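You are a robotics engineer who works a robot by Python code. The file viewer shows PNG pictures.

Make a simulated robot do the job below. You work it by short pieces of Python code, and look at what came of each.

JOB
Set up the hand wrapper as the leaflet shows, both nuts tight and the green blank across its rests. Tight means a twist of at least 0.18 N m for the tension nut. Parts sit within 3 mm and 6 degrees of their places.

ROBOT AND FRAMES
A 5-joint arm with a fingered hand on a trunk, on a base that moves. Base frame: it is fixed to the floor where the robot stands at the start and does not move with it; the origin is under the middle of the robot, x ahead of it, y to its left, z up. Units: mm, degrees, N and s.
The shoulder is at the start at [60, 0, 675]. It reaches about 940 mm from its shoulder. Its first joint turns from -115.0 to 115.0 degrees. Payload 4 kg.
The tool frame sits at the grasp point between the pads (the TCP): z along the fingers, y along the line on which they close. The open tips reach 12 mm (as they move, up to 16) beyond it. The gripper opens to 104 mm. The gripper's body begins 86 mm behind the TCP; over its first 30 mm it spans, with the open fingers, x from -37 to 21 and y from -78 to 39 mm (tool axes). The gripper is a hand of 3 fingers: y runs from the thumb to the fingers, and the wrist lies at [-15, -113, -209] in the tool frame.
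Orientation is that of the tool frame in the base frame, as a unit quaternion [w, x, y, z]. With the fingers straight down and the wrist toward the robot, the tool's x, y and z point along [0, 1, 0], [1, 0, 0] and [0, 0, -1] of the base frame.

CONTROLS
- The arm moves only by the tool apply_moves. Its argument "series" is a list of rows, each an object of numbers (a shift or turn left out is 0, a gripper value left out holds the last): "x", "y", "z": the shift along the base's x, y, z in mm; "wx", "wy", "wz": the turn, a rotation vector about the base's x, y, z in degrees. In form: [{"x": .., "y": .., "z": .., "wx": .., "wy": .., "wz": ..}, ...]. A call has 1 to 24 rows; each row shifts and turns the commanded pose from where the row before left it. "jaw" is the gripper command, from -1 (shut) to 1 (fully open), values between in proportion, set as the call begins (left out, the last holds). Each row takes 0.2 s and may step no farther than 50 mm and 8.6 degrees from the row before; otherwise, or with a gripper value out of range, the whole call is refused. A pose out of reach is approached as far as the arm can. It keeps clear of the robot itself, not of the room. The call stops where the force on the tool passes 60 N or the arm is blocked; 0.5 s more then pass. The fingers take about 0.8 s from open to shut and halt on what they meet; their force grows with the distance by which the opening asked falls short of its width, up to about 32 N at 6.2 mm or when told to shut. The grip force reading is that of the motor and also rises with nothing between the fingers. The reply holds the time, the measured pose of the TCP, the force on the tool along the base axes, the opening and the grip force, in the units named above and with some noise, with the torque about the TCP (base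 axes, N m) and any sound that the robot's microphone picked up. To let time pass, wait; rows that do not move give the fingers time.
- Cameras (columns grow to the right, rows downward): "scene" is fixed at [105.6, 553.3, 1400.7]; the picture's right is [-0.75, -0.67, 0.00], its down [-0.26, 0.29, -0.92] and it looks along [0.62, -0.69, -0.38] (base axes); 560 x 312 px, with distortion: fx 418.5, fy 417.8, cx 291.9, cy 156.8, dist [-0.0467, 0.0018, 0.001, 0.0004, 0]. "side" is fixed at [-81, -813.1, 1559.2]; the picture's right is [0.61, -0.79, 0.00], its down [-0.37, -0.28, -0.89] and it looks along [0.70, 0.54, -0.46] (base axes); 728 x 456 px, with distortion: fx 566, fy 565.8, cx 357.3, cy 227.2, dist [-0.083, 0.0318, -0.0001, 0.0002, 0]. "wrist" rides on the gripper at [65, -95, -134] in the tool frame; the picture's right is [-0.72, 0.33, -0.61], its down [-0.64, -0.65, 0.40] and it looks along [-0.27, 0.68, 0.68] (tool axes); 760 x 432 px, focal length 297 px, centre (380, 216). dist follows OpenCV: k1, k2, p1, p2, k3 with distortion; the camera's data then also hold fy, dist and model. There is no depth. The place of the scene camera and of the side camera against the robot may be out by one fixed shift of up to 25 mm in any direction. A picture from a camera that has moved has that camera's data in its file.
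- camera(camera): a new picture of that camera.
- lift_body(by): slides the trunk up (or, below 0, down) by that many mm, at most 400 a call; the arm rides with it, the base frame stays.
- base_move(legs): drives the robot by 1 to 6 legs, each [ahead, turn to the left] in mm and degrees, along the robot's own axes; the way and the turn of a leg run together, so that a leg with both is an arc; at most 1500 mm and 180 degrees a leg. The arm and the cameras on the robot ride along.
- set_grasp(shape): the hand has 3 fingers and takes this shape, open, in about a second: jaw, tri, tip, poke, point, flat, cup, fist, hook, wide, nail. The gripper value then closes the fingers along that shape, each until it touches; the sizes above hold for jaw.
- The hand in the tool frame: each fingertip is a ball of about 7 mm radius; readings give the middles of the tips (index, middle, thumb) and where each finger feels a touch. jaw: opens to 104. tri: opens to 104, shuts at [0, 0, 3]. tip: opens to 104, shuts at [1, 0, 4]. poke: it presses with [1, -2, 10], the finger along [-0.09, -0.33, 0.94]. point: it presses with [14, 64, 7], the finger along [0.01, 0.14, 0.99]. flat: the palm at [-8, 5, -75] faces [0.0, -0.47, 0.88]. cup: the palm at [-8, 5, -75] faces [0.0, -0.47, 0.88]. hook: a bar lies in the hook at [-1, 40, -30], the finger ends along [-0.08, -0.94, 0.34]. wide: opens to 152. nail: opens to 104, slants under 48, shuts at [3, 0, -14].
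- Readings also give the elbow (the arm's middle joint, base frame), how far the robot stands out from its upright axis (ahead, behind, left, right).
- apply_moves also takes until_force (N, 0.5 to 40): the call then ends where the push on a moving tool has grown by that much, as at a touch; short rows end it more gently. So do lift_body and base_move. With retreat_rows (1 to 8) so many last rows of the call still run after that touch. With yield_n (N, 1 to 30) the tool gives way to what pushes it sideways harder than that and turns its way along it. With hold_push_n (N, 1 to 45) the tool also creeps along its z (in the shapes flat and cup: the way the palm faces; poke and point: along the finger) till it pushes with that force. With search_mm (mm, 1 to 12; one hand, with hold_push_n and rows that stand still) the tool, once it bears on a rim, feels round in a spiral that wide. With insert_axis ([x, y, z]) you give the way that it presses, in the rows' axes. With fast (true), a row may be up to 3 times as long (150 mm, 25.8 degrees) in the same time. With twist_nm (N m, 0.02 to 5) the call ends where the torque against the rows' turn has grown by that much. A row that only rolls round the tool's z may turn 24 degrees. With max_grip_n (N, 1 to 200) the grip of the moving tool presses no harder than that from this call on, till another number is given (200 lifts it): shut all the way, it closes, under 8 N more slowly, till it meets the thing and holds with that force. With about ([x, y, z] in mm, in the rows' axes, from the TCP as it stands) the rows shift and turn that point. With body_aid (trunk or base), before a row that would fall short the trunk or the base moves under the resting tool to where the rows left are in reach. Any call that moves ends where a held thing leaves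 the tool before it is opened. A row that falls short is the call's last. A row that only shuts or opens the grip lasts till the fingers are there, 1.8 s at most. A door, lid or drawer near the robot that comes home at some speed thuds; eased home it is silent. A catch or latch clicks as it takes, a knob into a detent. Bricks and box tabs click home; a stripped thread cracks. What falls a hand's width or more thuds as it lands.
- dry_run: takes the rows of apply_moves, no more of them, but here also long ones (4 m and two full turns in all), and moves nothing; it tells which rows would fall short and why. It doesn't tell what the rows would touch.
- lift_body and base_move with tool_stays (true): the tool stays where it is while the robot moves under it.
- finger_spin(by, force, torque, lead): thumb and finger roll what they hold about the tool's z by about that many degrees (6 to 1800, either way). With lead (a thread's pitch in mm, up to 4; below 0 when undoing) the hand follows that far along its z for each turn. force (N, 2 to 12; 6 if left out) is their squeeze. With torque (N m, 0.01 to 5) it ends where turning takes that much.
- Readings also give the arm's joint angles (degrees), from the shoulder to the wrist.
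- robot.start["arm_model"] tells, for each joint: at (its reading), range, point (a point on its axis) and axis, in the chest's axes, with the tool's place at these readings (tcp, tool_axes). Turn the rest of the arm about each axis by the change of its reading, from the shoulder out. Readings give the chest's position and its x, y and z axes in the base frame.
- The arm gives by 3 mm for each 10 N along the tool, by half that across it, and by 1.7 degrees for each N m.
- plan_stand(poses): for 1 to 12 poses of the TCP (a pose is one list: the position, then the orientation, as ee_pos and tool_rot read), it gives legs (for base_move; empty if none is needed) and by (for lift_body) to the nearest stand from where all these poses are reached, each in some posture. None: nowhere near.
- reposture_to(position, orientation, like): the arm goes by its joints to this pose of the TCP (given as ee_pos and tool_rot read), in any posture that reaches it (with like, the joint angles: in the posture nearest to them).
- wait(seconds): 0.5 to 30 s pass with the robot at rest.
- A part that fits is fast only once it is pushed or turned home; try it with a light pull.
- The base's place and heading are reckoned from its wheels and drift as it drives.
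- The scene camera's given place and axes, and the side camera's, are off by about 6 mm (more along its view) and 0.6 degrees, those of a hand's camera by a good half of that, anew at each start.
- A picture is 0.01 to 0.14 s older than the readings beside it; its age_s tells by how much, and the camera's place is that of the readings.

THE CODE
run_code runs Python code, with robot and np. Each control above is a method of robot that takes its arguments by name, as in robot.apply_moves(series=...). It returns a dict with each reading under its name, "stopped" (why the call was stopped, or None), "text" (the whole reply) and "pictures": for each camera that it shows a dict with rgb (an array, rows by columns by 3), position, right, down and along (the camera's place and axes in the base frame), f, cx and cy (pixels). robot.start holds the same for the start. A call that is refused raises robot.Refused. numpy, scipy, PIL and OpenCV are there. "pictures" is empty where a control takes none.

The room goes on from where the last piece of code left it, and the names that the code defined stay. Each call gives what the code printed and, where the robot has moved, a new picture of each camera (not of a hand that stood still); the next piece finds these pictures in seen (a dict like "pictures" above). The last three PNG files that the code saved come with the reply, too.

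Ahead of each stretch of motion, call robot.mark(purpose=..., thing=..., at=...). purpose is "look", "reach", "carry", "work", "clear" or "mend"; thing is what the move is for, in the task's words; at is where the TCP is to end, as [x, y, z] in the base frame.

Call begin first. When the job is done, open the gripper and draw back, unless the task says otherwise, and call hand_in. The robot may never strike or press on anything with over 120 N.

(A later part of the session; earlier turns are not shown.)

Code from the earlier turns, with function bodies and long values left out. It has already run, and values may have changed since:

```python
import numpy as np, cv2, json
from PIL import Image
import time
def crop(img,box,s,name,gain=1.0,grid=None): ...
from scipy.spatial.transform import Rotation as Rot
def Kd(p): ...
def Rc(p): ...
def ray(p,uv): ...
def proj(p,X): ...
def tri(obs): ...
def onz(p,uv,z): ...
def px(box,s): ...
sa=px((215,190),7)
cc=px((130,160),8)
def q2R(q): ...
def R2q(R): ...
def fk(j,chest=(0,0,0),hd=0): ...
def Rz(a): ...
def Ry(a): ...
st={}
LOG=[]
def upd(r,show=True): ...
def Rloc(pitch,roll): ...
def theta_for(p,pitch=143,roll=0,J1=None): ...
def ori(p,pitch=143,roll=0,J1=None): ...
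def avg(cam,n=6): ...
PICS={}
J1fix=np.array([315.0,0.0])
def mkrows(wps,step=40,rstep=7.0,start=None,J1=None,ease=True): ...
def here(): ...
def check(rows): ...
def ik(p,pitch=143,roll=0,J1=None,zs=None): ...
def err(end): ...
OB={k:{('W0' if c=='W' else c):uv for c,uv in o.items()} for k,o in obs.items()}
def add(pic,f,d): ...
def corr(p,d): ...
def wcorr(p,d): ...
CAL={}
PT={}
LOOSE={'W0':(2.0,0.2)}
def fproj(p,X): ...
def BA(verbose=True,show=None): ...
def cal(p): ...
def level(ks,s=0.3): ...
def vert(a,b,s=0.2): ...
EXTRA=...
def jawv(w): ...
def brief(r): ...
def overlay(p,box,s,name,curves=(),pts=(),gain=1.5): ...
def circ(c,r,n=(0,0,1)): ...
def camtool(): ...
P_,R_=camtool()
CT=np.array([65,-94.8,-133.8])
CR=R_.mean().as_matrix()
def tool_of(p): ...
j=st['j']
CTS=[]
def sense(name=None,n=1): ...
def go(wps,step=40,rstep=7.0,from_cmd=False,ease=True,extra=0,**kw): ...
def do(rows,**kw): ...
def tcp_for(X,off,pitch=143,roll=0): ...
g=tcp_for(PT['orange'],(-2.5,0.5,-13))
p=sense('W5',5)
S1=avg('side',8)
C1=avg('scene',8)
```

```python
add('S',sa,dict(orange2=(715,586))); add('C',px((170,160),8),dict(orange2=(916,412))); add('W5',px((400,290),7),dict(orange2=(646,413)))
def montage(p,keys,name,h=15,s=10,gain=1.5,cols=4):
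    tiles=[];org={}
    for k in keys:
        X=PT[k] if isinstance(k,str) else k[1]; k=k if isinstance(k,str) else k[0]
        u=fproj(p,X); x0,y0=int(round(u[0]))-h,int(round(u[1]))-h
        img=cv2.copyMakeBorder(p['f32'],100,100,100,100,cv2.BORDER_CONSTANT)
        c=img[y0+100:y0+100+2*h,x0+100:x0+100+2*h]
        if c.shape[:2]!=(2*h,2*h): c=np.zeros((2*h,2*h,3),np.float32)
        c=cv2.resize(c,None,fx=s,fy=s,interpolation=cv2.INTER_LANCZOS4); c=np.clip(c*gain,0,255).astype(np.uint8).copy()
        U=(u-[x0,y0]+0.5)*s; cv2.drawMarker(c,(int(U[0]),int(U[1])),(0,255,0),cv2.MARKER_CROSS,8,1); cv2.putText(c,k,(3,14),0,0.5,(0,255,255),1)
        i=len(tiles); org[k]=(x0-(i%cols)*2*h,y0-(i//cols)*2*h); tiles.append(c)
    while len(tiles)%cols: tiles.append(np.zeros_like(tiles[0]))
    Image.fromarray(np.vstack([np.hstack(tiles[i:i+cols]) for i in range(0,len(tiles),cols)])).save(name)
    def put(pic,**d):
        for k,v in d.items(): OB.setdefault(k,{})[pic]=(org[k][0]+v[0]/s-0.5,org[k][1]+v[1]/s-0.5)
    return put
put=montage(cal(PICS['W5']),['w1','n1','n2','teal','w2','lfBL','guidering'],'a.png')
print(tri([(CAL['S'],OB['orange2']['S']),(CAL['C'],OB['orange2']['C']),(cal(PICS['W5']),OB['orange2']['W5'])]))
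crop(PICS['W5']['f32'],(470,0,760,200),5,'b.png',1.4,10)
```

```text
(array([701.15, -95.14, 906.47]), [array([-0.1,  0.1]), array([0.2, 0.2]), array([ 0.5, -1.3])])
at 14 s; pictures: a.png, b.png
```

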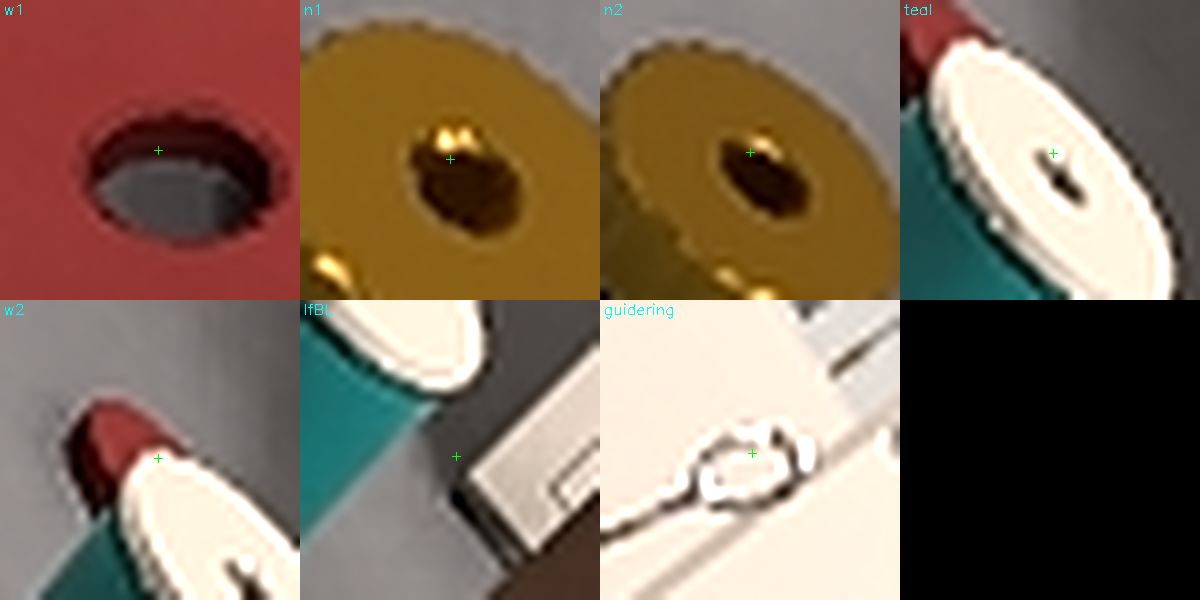

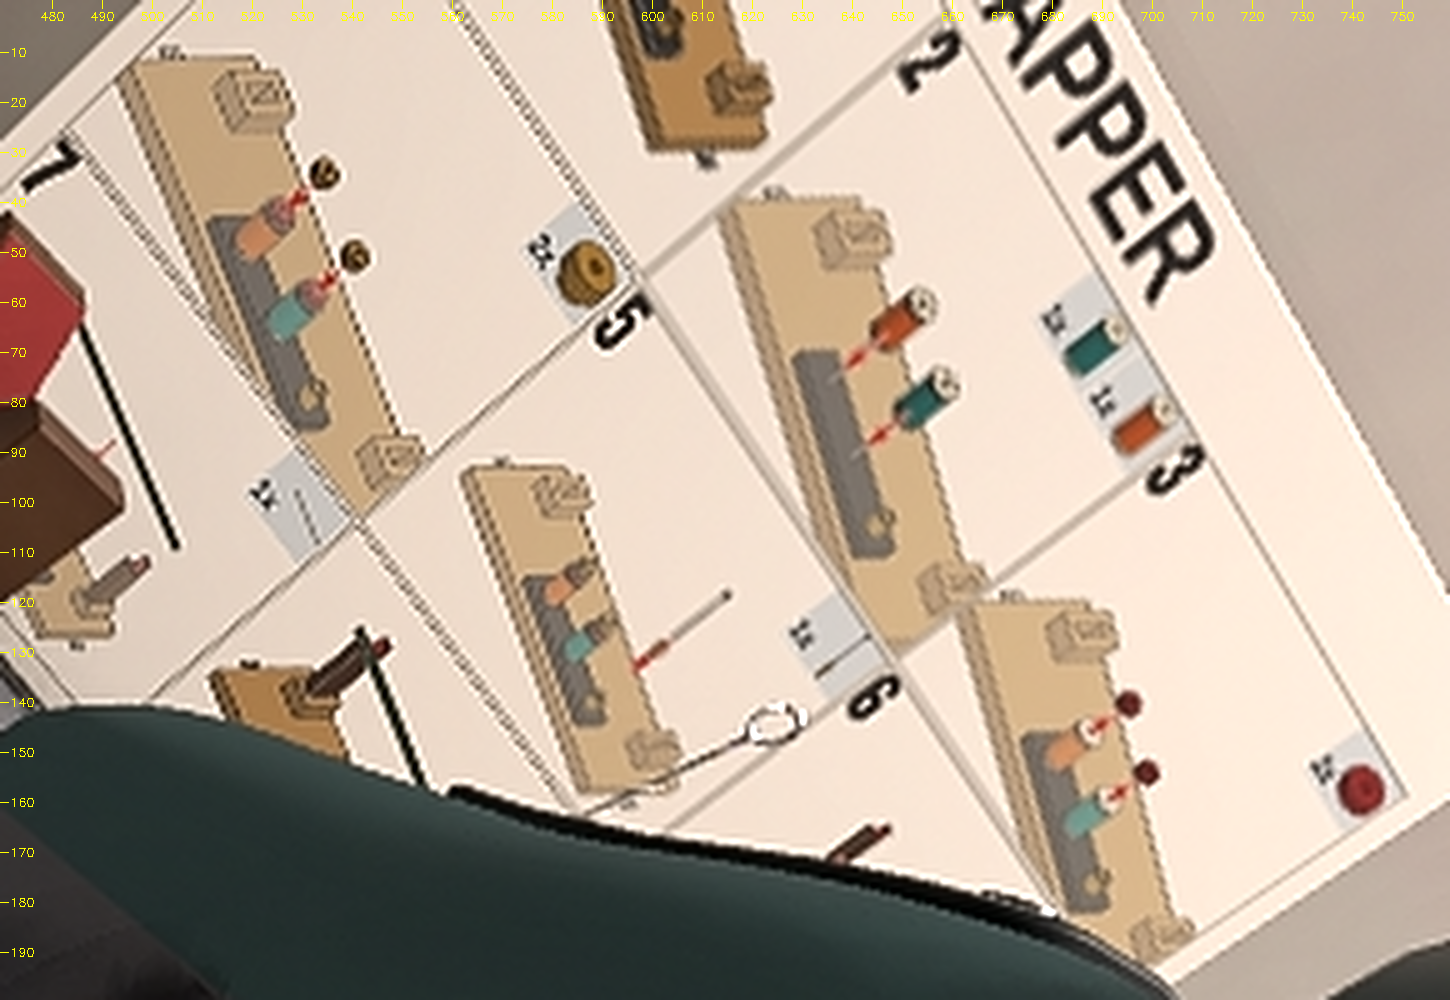

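```python
put('W5',w1=(182,181),n1=(466,186),n2=(765,177),teal=(1061,177),lfBL=(468,476),guidering=(752,467))
EXTRA.append(level(['orange','orange2']))
for k in PICS: 
    if k not in('S','C','W0'): LOOSE[k]=(0.7,0.2)
BA(show=['orange','orange2','teal','w1','w2','n1','n2','pin1','pin2','sock','W1','W3','W4','W5'])
print(fk(st['j'],st['chest'],st['hd'])[0],st['p'],st['r']['ee_pos'])
Rf=fk(st['j'],st['chest'],st['hd'])[1]
print(np.degrees(Rot.from_matrix(Rf@st['R'].T).as_rotvec()),np.degrees(Rot.from_matrix(q2R(st['r']['tool_rot'])@st['R'].T).as_rotvec()))
```

```text
shift [ 0.32  1.7  12.37] S [ 0.25  0.79  2.57 -0.07 -0.17  0.41] C [ 0.08 -1.56 -4.16  0.02  0.38 -0.37]
wrist [ 0.26  0.19 -2.32 -0.2  -0.05 -0.17 -0.52 -0.57] sd [1.75 1.87 2.28 0.16 0.15 0.14] cost 43.45009500673317
W1 [ 0.09 -0.08 -0.02  0.1  -0.07 -0.09]
W3 [ 0.25 -0.06 -0.46 -0.07  0.07 -0.  ]
W4 [-0.2  -0.45  0.11 -0.08 -0.03 -0.02]
W5 [ 0.09  0.39  0.37  0.05 -0.03  0.14]
orange [702.04  -1.72 904.96] sd [2.   1.77 2.76] {}
teal [952.76  61.33 904.95] sd [3.03 2.29 2.78] {}
w1 [677.83 122.16 866.05] sd [1.95 1.8  2.87] {}
w2 [1064.06   76.34  866.09] sd [3.63 2.62 2.89] {}
n1 [745.98  84.86 874.16] sd [2.21 1.86 2.84] {}
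n2 [806.59  94.52 874.19] sd [2.48 1.99 2.84] {}
pin1 [ 682.77 -369.06  957.99] sd [2.11 2.25 2.67] {}
pin2 [ 674.12 -453.16  957.99] sd [2.24 2.43 2.68] {}
sock [ 666.31 -530.21  908.23] sd [2.43 2.65 2.79] {}
mortR [ 759.35 -610.63  899.88] sd [2.8  3.   2.84] {'S': [-0.1, 1.3]}
orange2 [702.47 -94.95 904.87] sd [2.02 1.92 2.74] {}
[701.02   3.89 893.27] [700.49   2.5  893.44] [701.1, 4.9, 894.1]
[ 0.04 -0.06  0.08] [ 0.02 -0.06  0.1 ]
at 14 s; pictures: none, as the robot has not moved
```

```python
import re
def drytips(rows):
    t=robot.dry_run(series=rows)['text']; m=re.search(r'base frame\): (\[\[.*\]\])',t); return np.array(json.loads(m.group(1)))
t0=time.time()
A=np.array([drytips([dict(x=d,y=d,z=d)])-d for d in (-0.4,-0.2,0.0,0.2,0.4)]).mean(0)
print(time.time()-t0,A)
F=np.array(st['r']['fingertips'])
print((A-F@st['R'].T), (A-F@st['R'].T).mean(0))
```

```text
0.8520653247833252 [[738.6   8.6 890.4]
 [738.   -8.4 890.4]
 [661.4   5.  891.6]]
[[700.42   4.15 894.53]
 [700.83   4.23 894.17]
 [699.97   3.41 894.06]] [700.41   3.93 894.25]
at 14 s; pictures: scene, wrist, side
```

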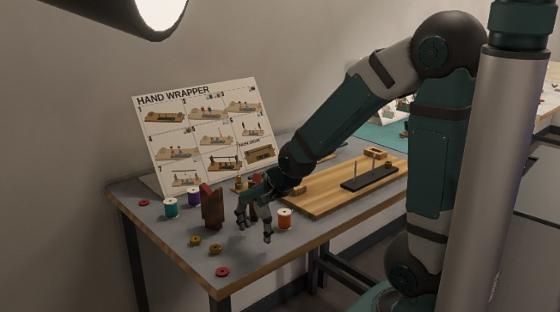

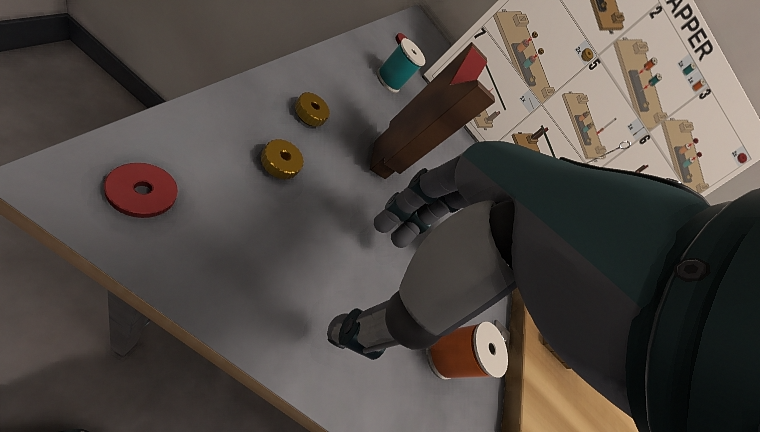

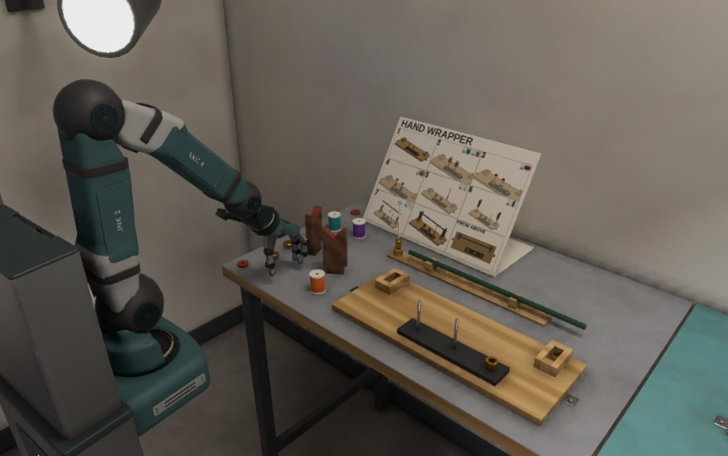

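```python
def cmdpos():
    A=np.array([drytips([dict(x=d,y=d,z=d)])-d for d in (-0.4,-0.2,0.0,0.2,0.4)]).mean(0)
    F=np.array(st['r']['fingertips']); return (A-F@st['R'].T).mean(0)
FKD=[]
def sense(name=None,n=1):
    p=avg('wrist',n); r=st['r']
    e=np.array(r['ee_pos']); Re=q2R(r['tool_rot'])
    t,R=tool_of(p); f,Rf=fk(st['j'],st['chest'],st['hd'])
    if not name: CTS.append(((p['position']-e)@Re,Re.T@Rc(p))); FKD.append((f-e,t-e))
    use=np.linalg.norm(f-(t+e)/2)<2.0
    st['p']=(t+e+f)/3 if use else (t+e)/2
    st['R']=Rot.from_matrix(np.array([R,Re,Rf] if use else [R,Re])).mean().as_matrix()
    p['raw']=(p['position'].copy(),Rc(p))
    p['position']=st['p']+st['R']@CT; p['right'],p['down'],p['along']=(st['R']@CR).T
    p['tips']=np.array(r['fingertips']); p['tcp']=st['p'].copy(); p['toolR']=st['R'].copy()
    if name: PICS[name]=p; LOOSE[name]=(0.45,0.1)
    return p
def go(wps,step=40,rstep=7.0,ease=True,extra=0,meas=False,**kw):
    start=(st['p'].copy() if meas else cmdpos(),st['R'].copy(),st['pitch'],st['roll'])
    rows,end=mkrows(wps,step,rstep,start,ease=ease)
    rows+= [dict(x=0.0)]*extra
    assert len(rows)<=24,len(rows)
    ok,t=check(rows)
    if not ok:
        print('NOT MOVED:',t); return None
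    r=robot.apply_moves(series=rows,**kw); upd(r,False); brief(r); sense()
    print('tcp',st['p'],end=' '); err(end); return r
sense('W5',5); BA(False)
Bn=tri([(CAL['S'],sa(762,264)),(CAL['C'],cc(975,176))])[0]; Bf=tri([(CAL['S'],sa(916,264)),(CAL['C'],cc(1015,106))])[0]; print(Bn,Bf,PT['orange2'])
g=tcp_for(PT['orange2'],(-2.5,0.5,-13)); print(g,ik(g))
robot.mark(purpose='mend',thing='orange spool',at=g.tolist())
go([(688,-15,924),(688,-62,930),(g[0]-1,g[1],922),g],step=20,jaw=jawv(54))
p=sense('W6',5)
overlay(cal(p),(290,200,440,360),7,'a.png',[circ(PT['orange2'],17.2),circ(PT['orange2'],3.5),circ(PT['orange2']-[0,0,45],17.2)],[],1.6)
```

```text
[773.9  -56.31 976.21] [800.71 -98.44 977.34] [702.16 -94.52 904.99]
[702.34 -91.98 891.99] [-15.52  -3.24 140.98   5.25   0.  ]
t: 16.0 | ee_pos: [704.3, -92.1, 890.9] | tool_rot: [0.0, 0.797, 0.605, 0.0] | ft_force: [0.5, 0.0, 0.1] | moment: [0.0, -0.01, 0.01] | grip_width: 53.2 | finger_force: 0.1 | fingertips: [[6.2, 34.6, 4.3], [-10.8, 33.3, 4.4], [0.2, -35.6, 3.0]] | joint angles: [15.5, -2.8, 0.0, 140.9, 0.0, 5.0, 0.1]
tcp [703.71 -92.32 891.03] pos err [ 1.37 -0.34 -0.97] rot err [-0.    0.08 -0.11]
at 16 s; pictures: scene, wrist, side, a.png
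```

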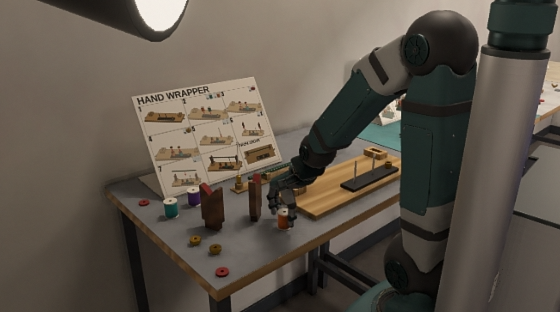

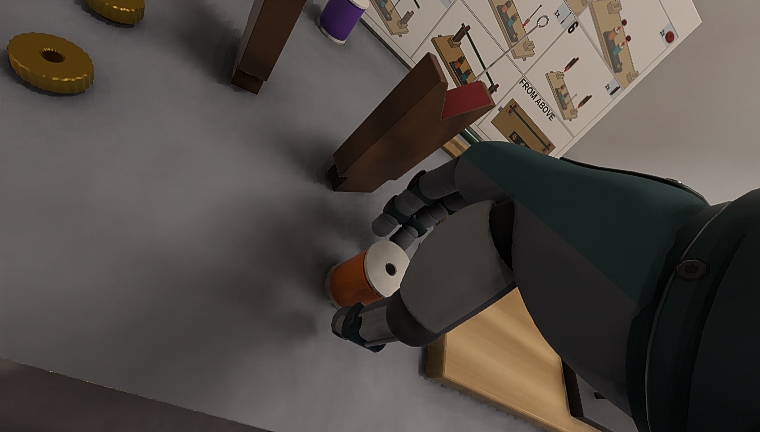

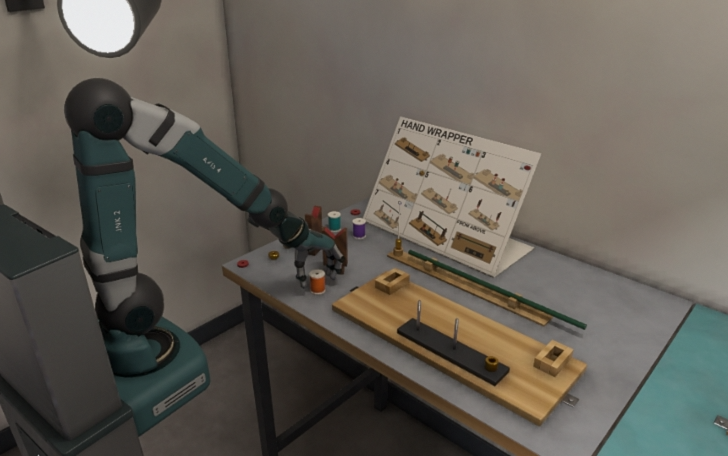

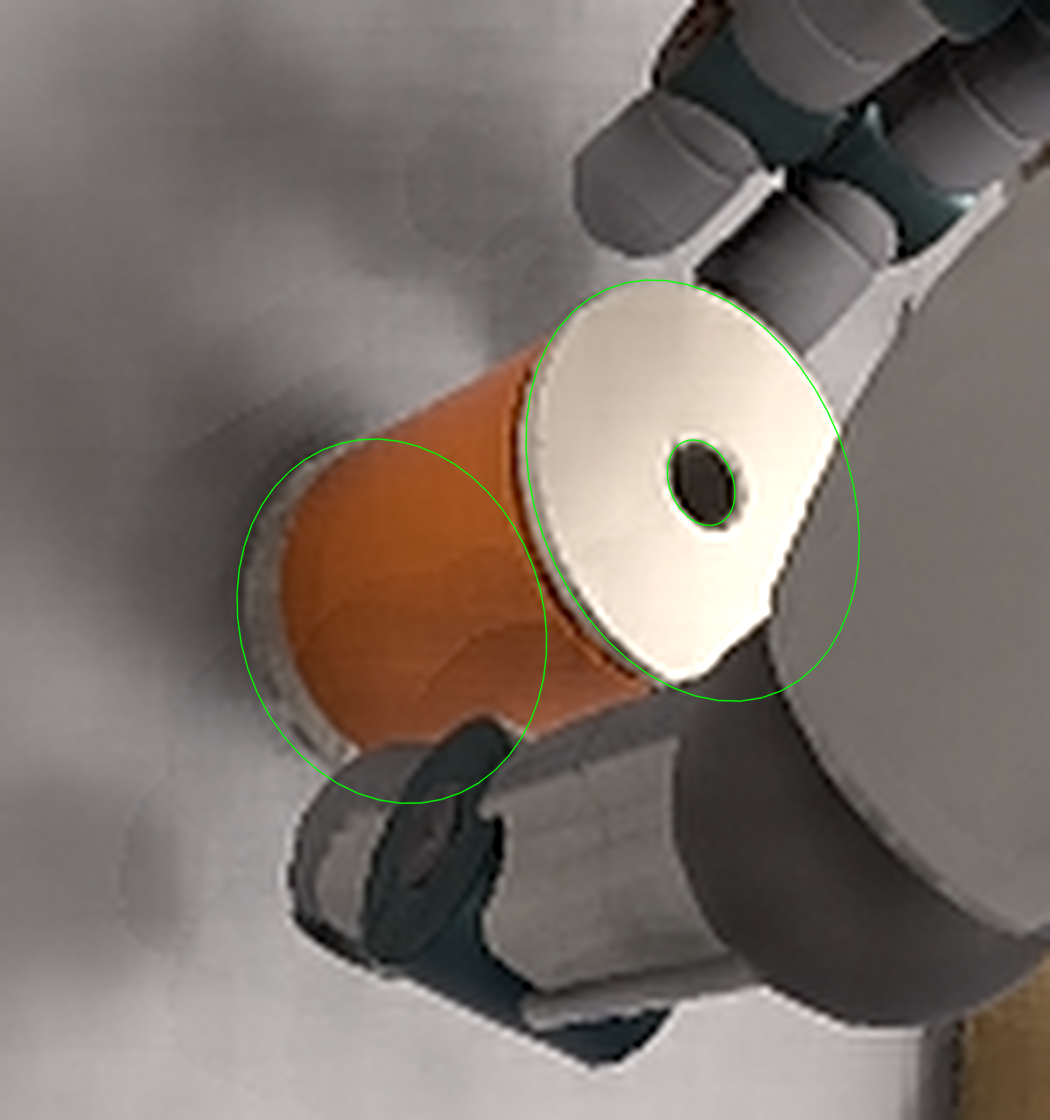

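```python
add('W6',px((290,200),7),dict(orange2=(705,485)))
robot.mark(purpose='reach',thing='orange spool',at=st['p'].tolist())
r=do([dict(x=0.0)],jaw=-1,max_grip_n=18)
p=sense('W7',5)
overlay(cal(p),(290,200,440,360),7,'a.png',[circ(PT['orange2'],17.2),circ(PT['orange2'],3.5),circ(PT['orange2']-[0,0,45],17.2)],[],1.6)
crop(PICS['W6']['f32'],(400,0,720,180),4.5,'b.png',1.5,10)
```

```text
t: 17.9 | ee_pos: [704.0, -92.1, 890.9] | tool_rot: [-0.001, 0.797, 0.605, 0.0] | ft_force: [0.9, -1.0, -0.5] | mean force: [0.08, 0.03, 0.19] | moment: [0.01, 0.03, -0.01] | grip_width: 24.8 | finger_force: 17.9 | fingertips: [[6.5, 18.3, 4.6], [-10.7, 20.0, 3.2], [1.1, -21.6, 3.0]] | touch: [[4.5, 14.6, 4.1], [-7.8, 16.0, 4.7], [-0.1, -16.8, 3.3]] | joint angles: [15.5, -2.9, 0.0, 140.9, 0.0, 5.0, 0.1]
tcp [703.57 -92.31 891.23]
at 18 s; pictures: scene, wrist, side, a.png, b.png
```

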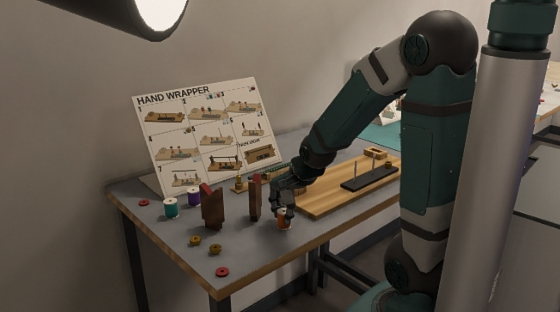

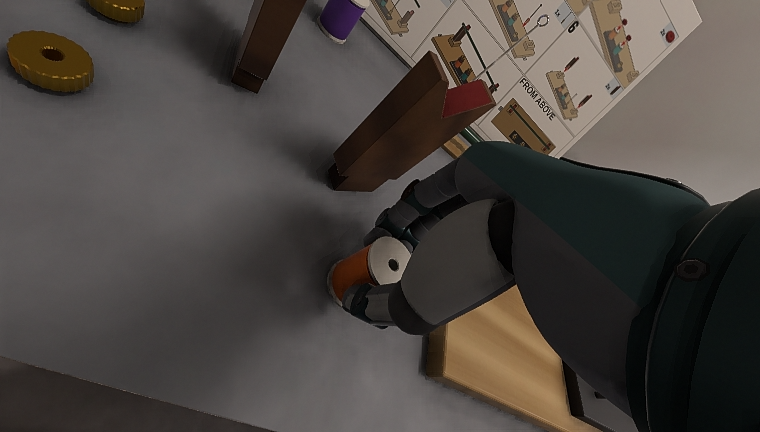

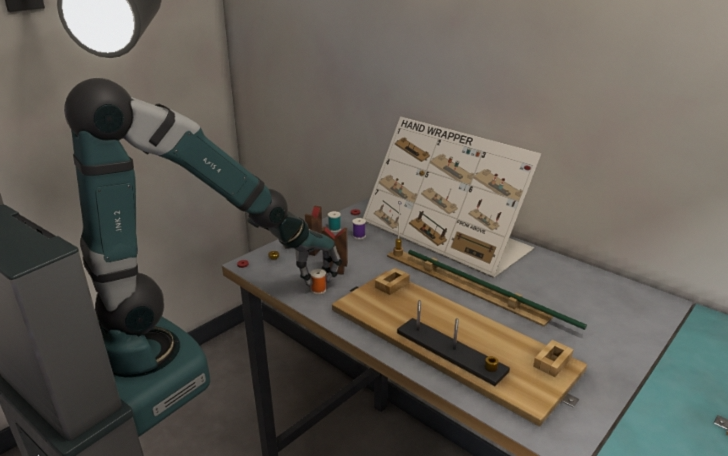

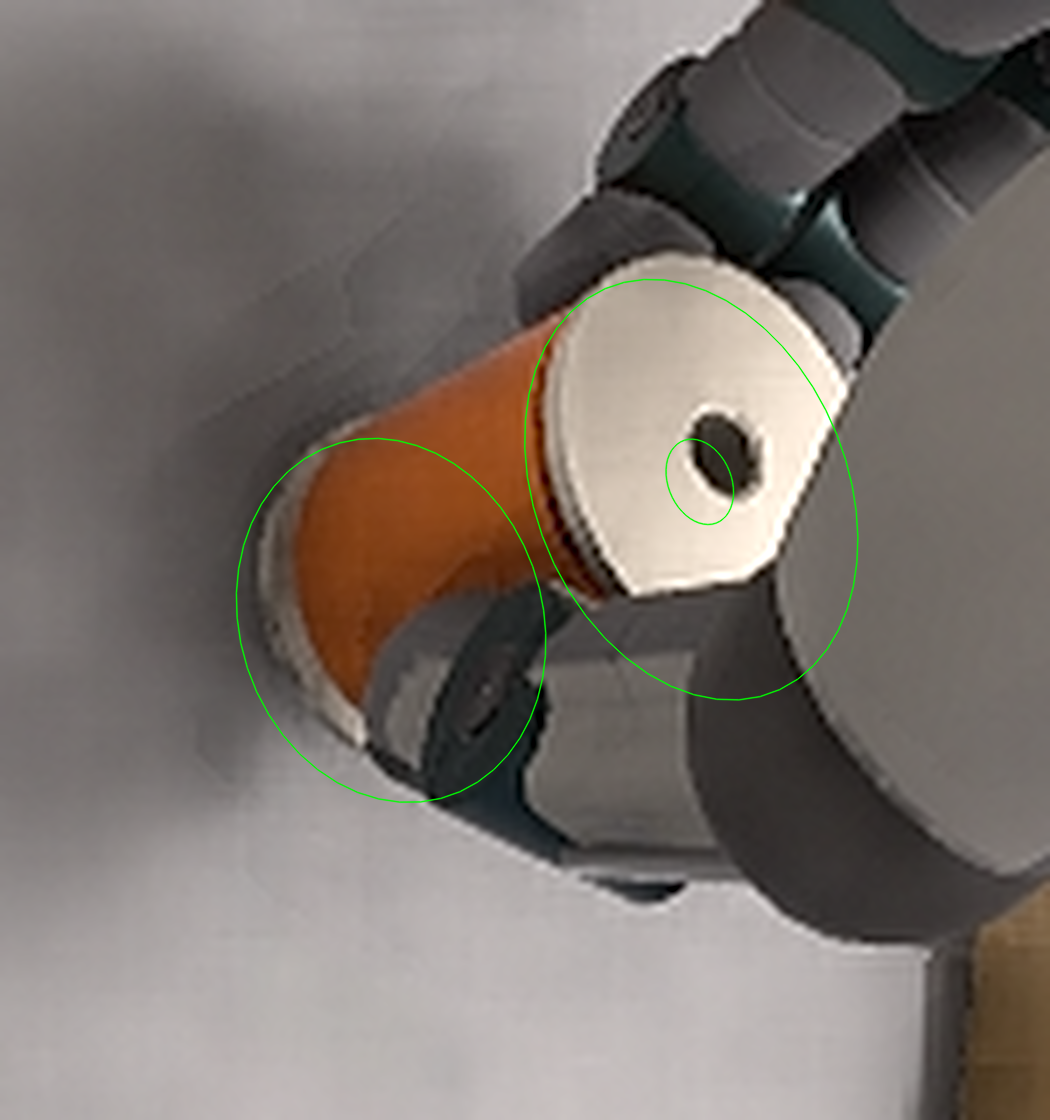

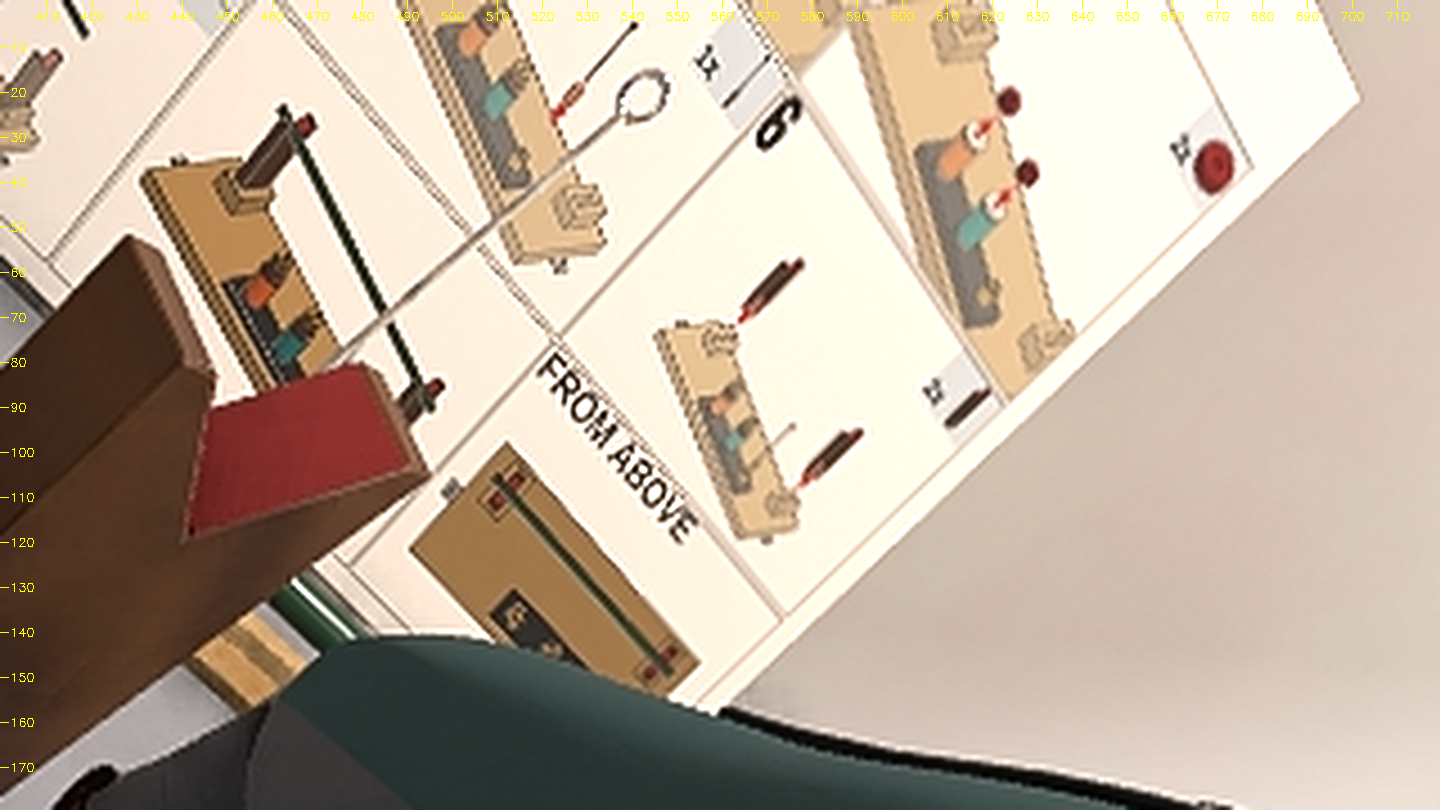

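```python
put=montage(cal(PICS['W6']),['n1','guidering','lfTR'],'b.png',h=20,s=8)
def edgefit_pts(p,curve,normal_out=None,w=3.0,chan=None):
    pass
p=cal(PICS['W7']); uv=px((290,200),7)(727,455)
X=onz(p,uv,PT['orange2'][2]); print(X,(X-p['tcp'])@p['toolR'])
print('before',(PT['orange2']-p['tcp'])@p['toolR'])
S2=avg('side',8); C2=avg('scene',8)
def fixed(q,k): 
    c=dict(CAL[k]); c['f32']=q['f32']; return c
tips=[p['tcp']+p['toolR']@f for f in p['tips']]
overlay(p,(310,210,430,340),8,'a.png',[circ(X,17.2),circ(X,3.5),circ(X-[0,0,45],17.2)]+[circ(f,7,f-p['position']) for f in tips],[],1.6)
s=fixed(S2,'S')
overlay(s,(285,240,345,300),16,'c.png',[circ(X,17.2),circ(X,3.5),circ(X-[0,0,45],17.2)]+[circ(f,7,f-s['position']) for f in tips],[],1.6)
```

```text
[705.48 -96.98 904.99] [ -3.98   3.08 -13.77]
before [ -2.51  -0.79 -13.76]
at 18 s; pictures: b.png, a.png, c.png
```

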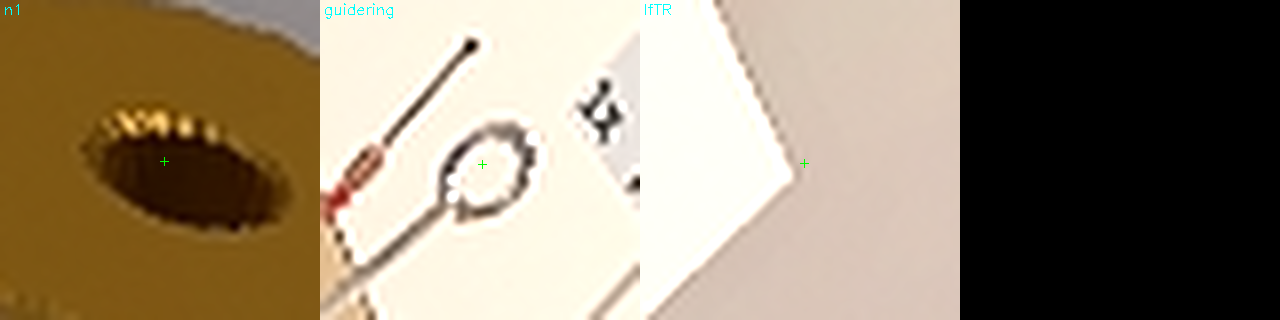

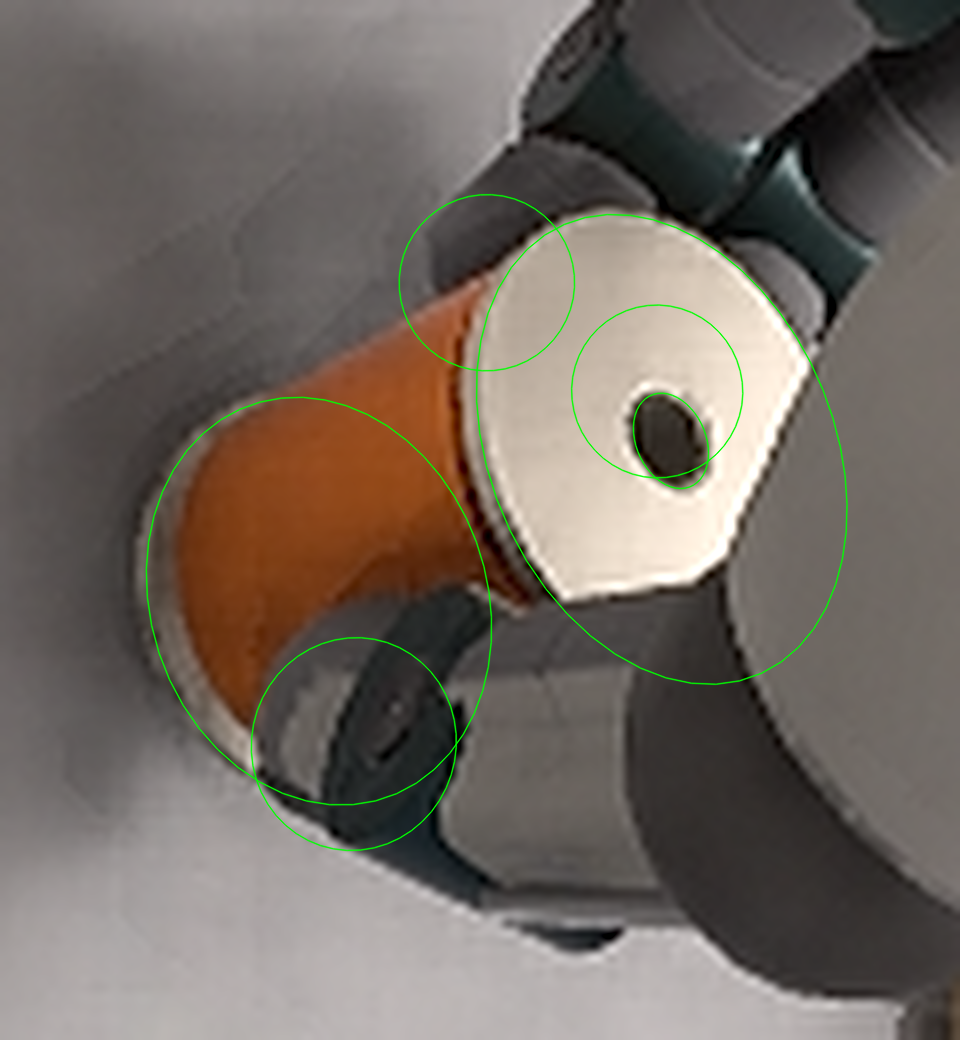

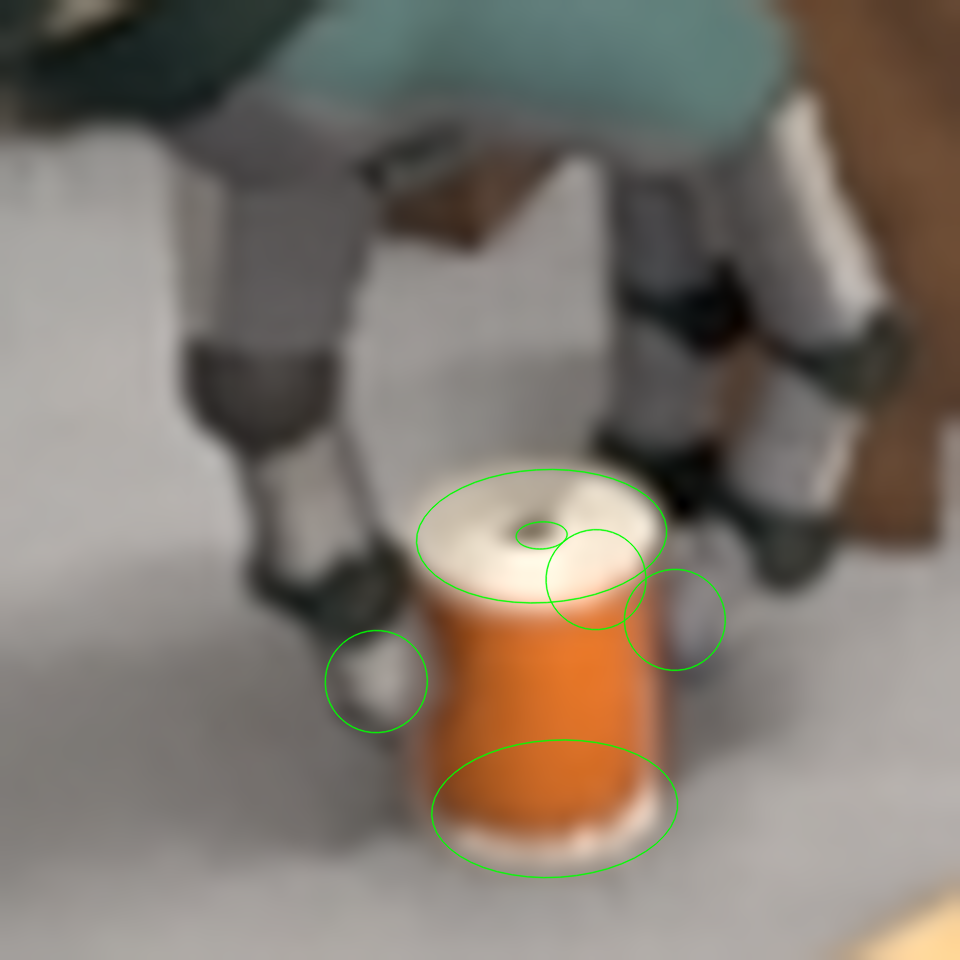

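```python
put('W6',n1=(186,175),guidering=(488,171),lfTR=(795,176))
BA(show=['pin1','orange2','W6'])
off=np.array([-3.6,2.0,31.2])
g=tcp_for(PT['pin1']+[0,0,28],off); print(g)
robot.mark(purpose='carry',thing='orange spool',at=g.tolist())
go([(701,-100,925),(690,-200,990),(686,-300,1017),g],step=35)
p=sense('W8',6)
pc=cal(p); T=lambda v:p['tcp']+p['toolR']@np.array(v,float)
overlay(pc,(270,210,430,350),8,'a.png',[circ(T([-4,3.1,-13.8]),17.2),circ(T([-4,3.1,-13.8]),3.5),circ(T([-4,3.1,31.2]),17.2),circ(PT['pin1'],3),circ(PT['pin1b'],3)],[],1.6)
```

```text
shift [-0.15  2.16 12.71] S [ 0.19  0.91  1.96 -0.07 -0.15  0.44] C [-0.1  -1.63 -4.16  0.01  0.4  -0.36]
wrist [ 0.19  0.63 -2.97 -0.19 -0.01 -0.19 -0.52 -0.61] sd [1.72 1.82 2.22 0.15 0.13 0.13] cost 44.68593029731648
W6 [-0.07  0.29  0.12  0.01 -0.03  0.04]
pin1 [ 682.12 -368.98  958.06] sd [2.03 2.13 2.64] {}
mortR [ 758.58 -610.7   899.96] sd [2.69 2.83 2.78] {'S': [-0.1, 1.2]}
orange2 [701.92 -94.77 905.09] sd [1.89 1.78 2.67] {}
[ 683.35 -365.05 1017.26]
t: 20.8 | ee_pos: [682.7, -364.2, 1016.9] | tool_rot: [-0.001, 0.929, 0.371, -0.001] | ft_force: [-0.8, 0.0, -0.8] | moment: [0.0, 0.02, 0.02] | grip_width: 24.4 | finger_force: 18.3 | fingertips: [[5.8, 18.3, 3.7], [-10.7, 20.0, 3.2], [1.1, -21.6, 3.0]] | touch: [[4.0, 15.4, 3.3], [-9.0, 15.4, 3.7], [-1.2, -16.1, 2.6]] | joint angles: [46.4, 4.6, 0.0, 108.9, 0.0, 29.6, -0.1]
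tcp [ 682.42 -364.67 1017.01] pos err [-0.93  0.37 -0.26] rot err [ 0.    0.18 -0.  ]
at 21 s; pictures: scene, wrist, side, a.png
```

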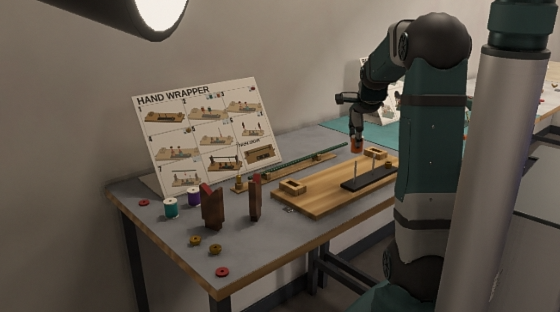

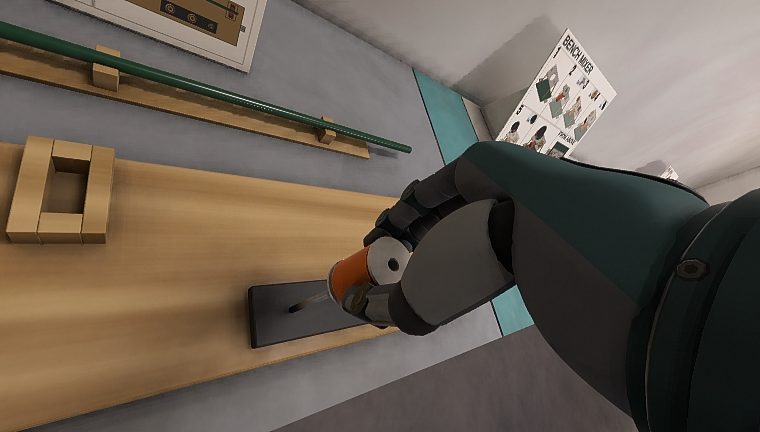

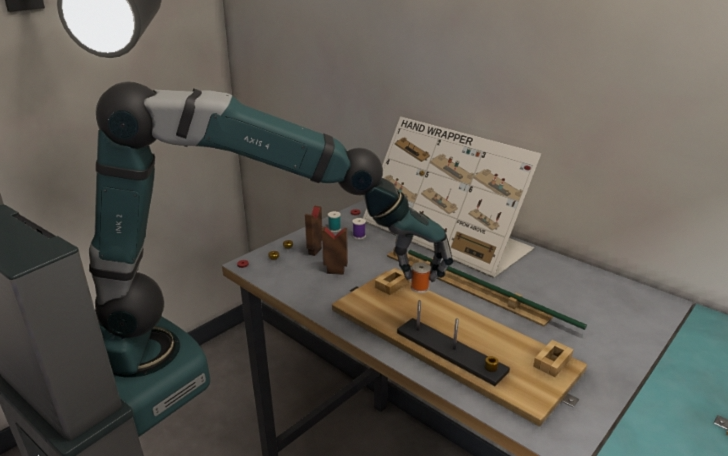

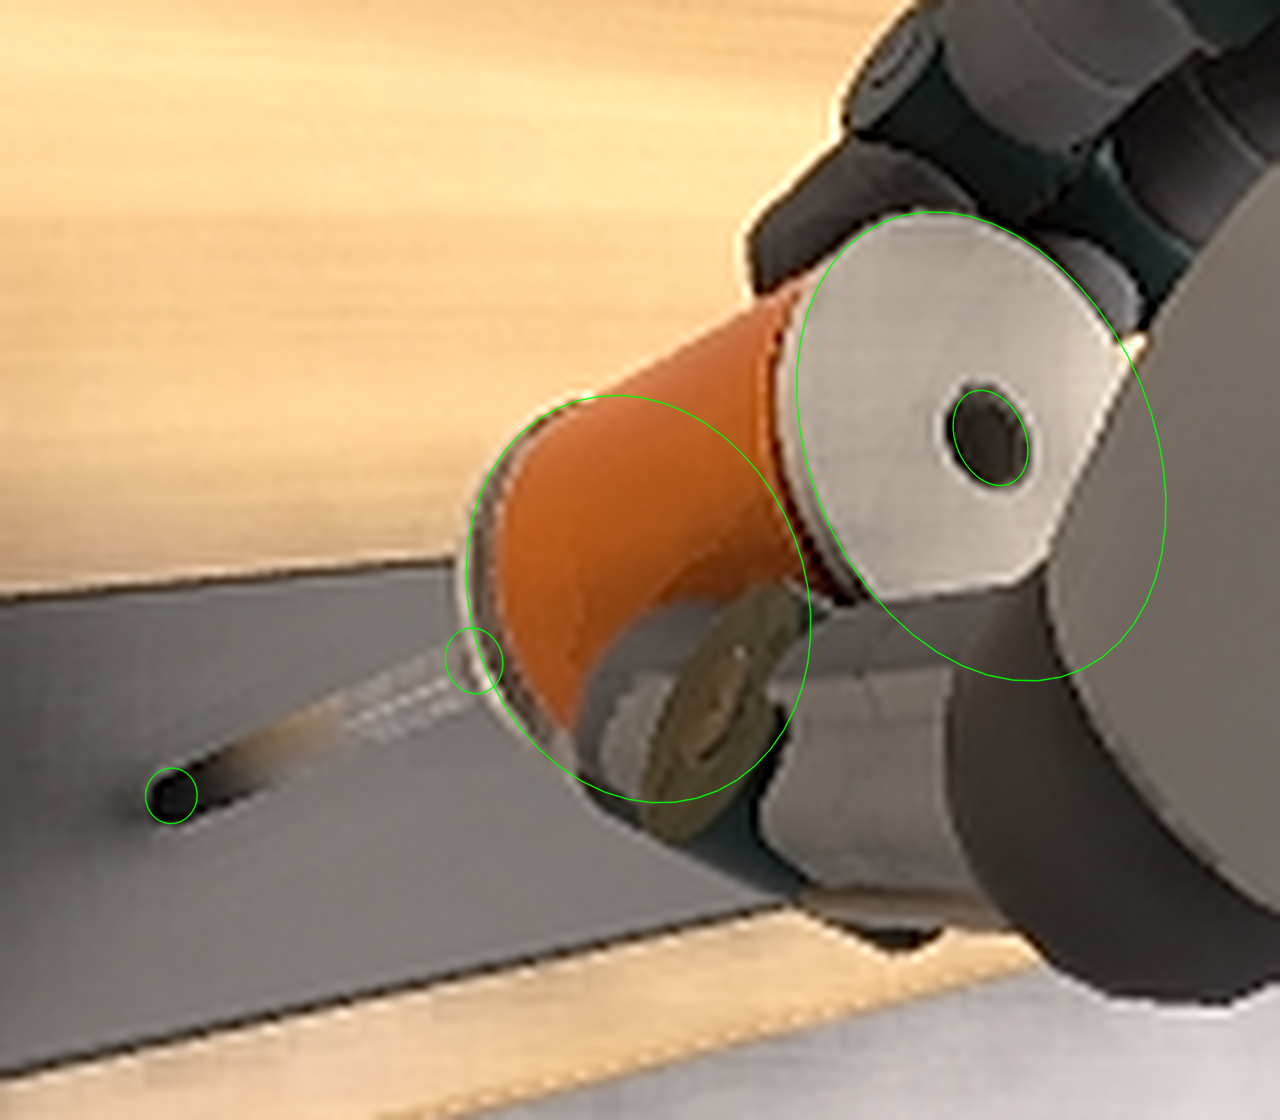

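```python
add('W8',px((270,210),8),dict(pin1b=(173,795),plBL=None) if False else dict(pin1b=(173,795)))
S3=avg('side',10); C3=avg('scene',10)
def cyl(a,b,r,cam):
    a=np.array(a,float);b=np.array(b,float); n=np.cross(b-a,a-cam['position']); n/=np.linalg.norm(n)
    return [np.array([a+r*n,b+r*n]),np.array([a-r*n,b-r*n])]
def spoolc(top,bot,cam): 
    ax=(top-bot)/np.linalg.norm(top-bot)
    return [circ(top,17.2,ax),circ(top,3.5,ax),circ(bot,17.2,ax)]+cyl(top-2*ax,bot+2*ax,16,cam)
top,bot=T([-3.8,3.0,-13.8]),T([-3.2,2.6,31.2]); print(top,bot,PT['pin1'])
s=fixed(S3,'S'); c=fixed(C3,'C')
overlay(s,(395,255,445,335),14,'a.png',spoolc(top,bot,s)+cyl(PT['pin1'],PT['pin1b'],3,s),[PT['pin1']],1.3)
overlay(c,(335,125,380,190),16,'b.png',spoolc(top,bot,c)+cyl(PT['pin1'],PT['pin1b'],3,c),[PT['pin1']],1.3)
put=montage(cal(PICS['W8']),['plBL','plFL','mLBL','mLBR','mLFL','mLFR','blankR','trFR','lfBR'],'c.png',h=15,s=10,cols=5)
```

```text
[ 681.78 -369.47 1030.81] [ 681.8  -368.76  985.81] [ 682.12 -368.98  958.06]
at 21 s; pictures: a.png, b.png, c.png
```

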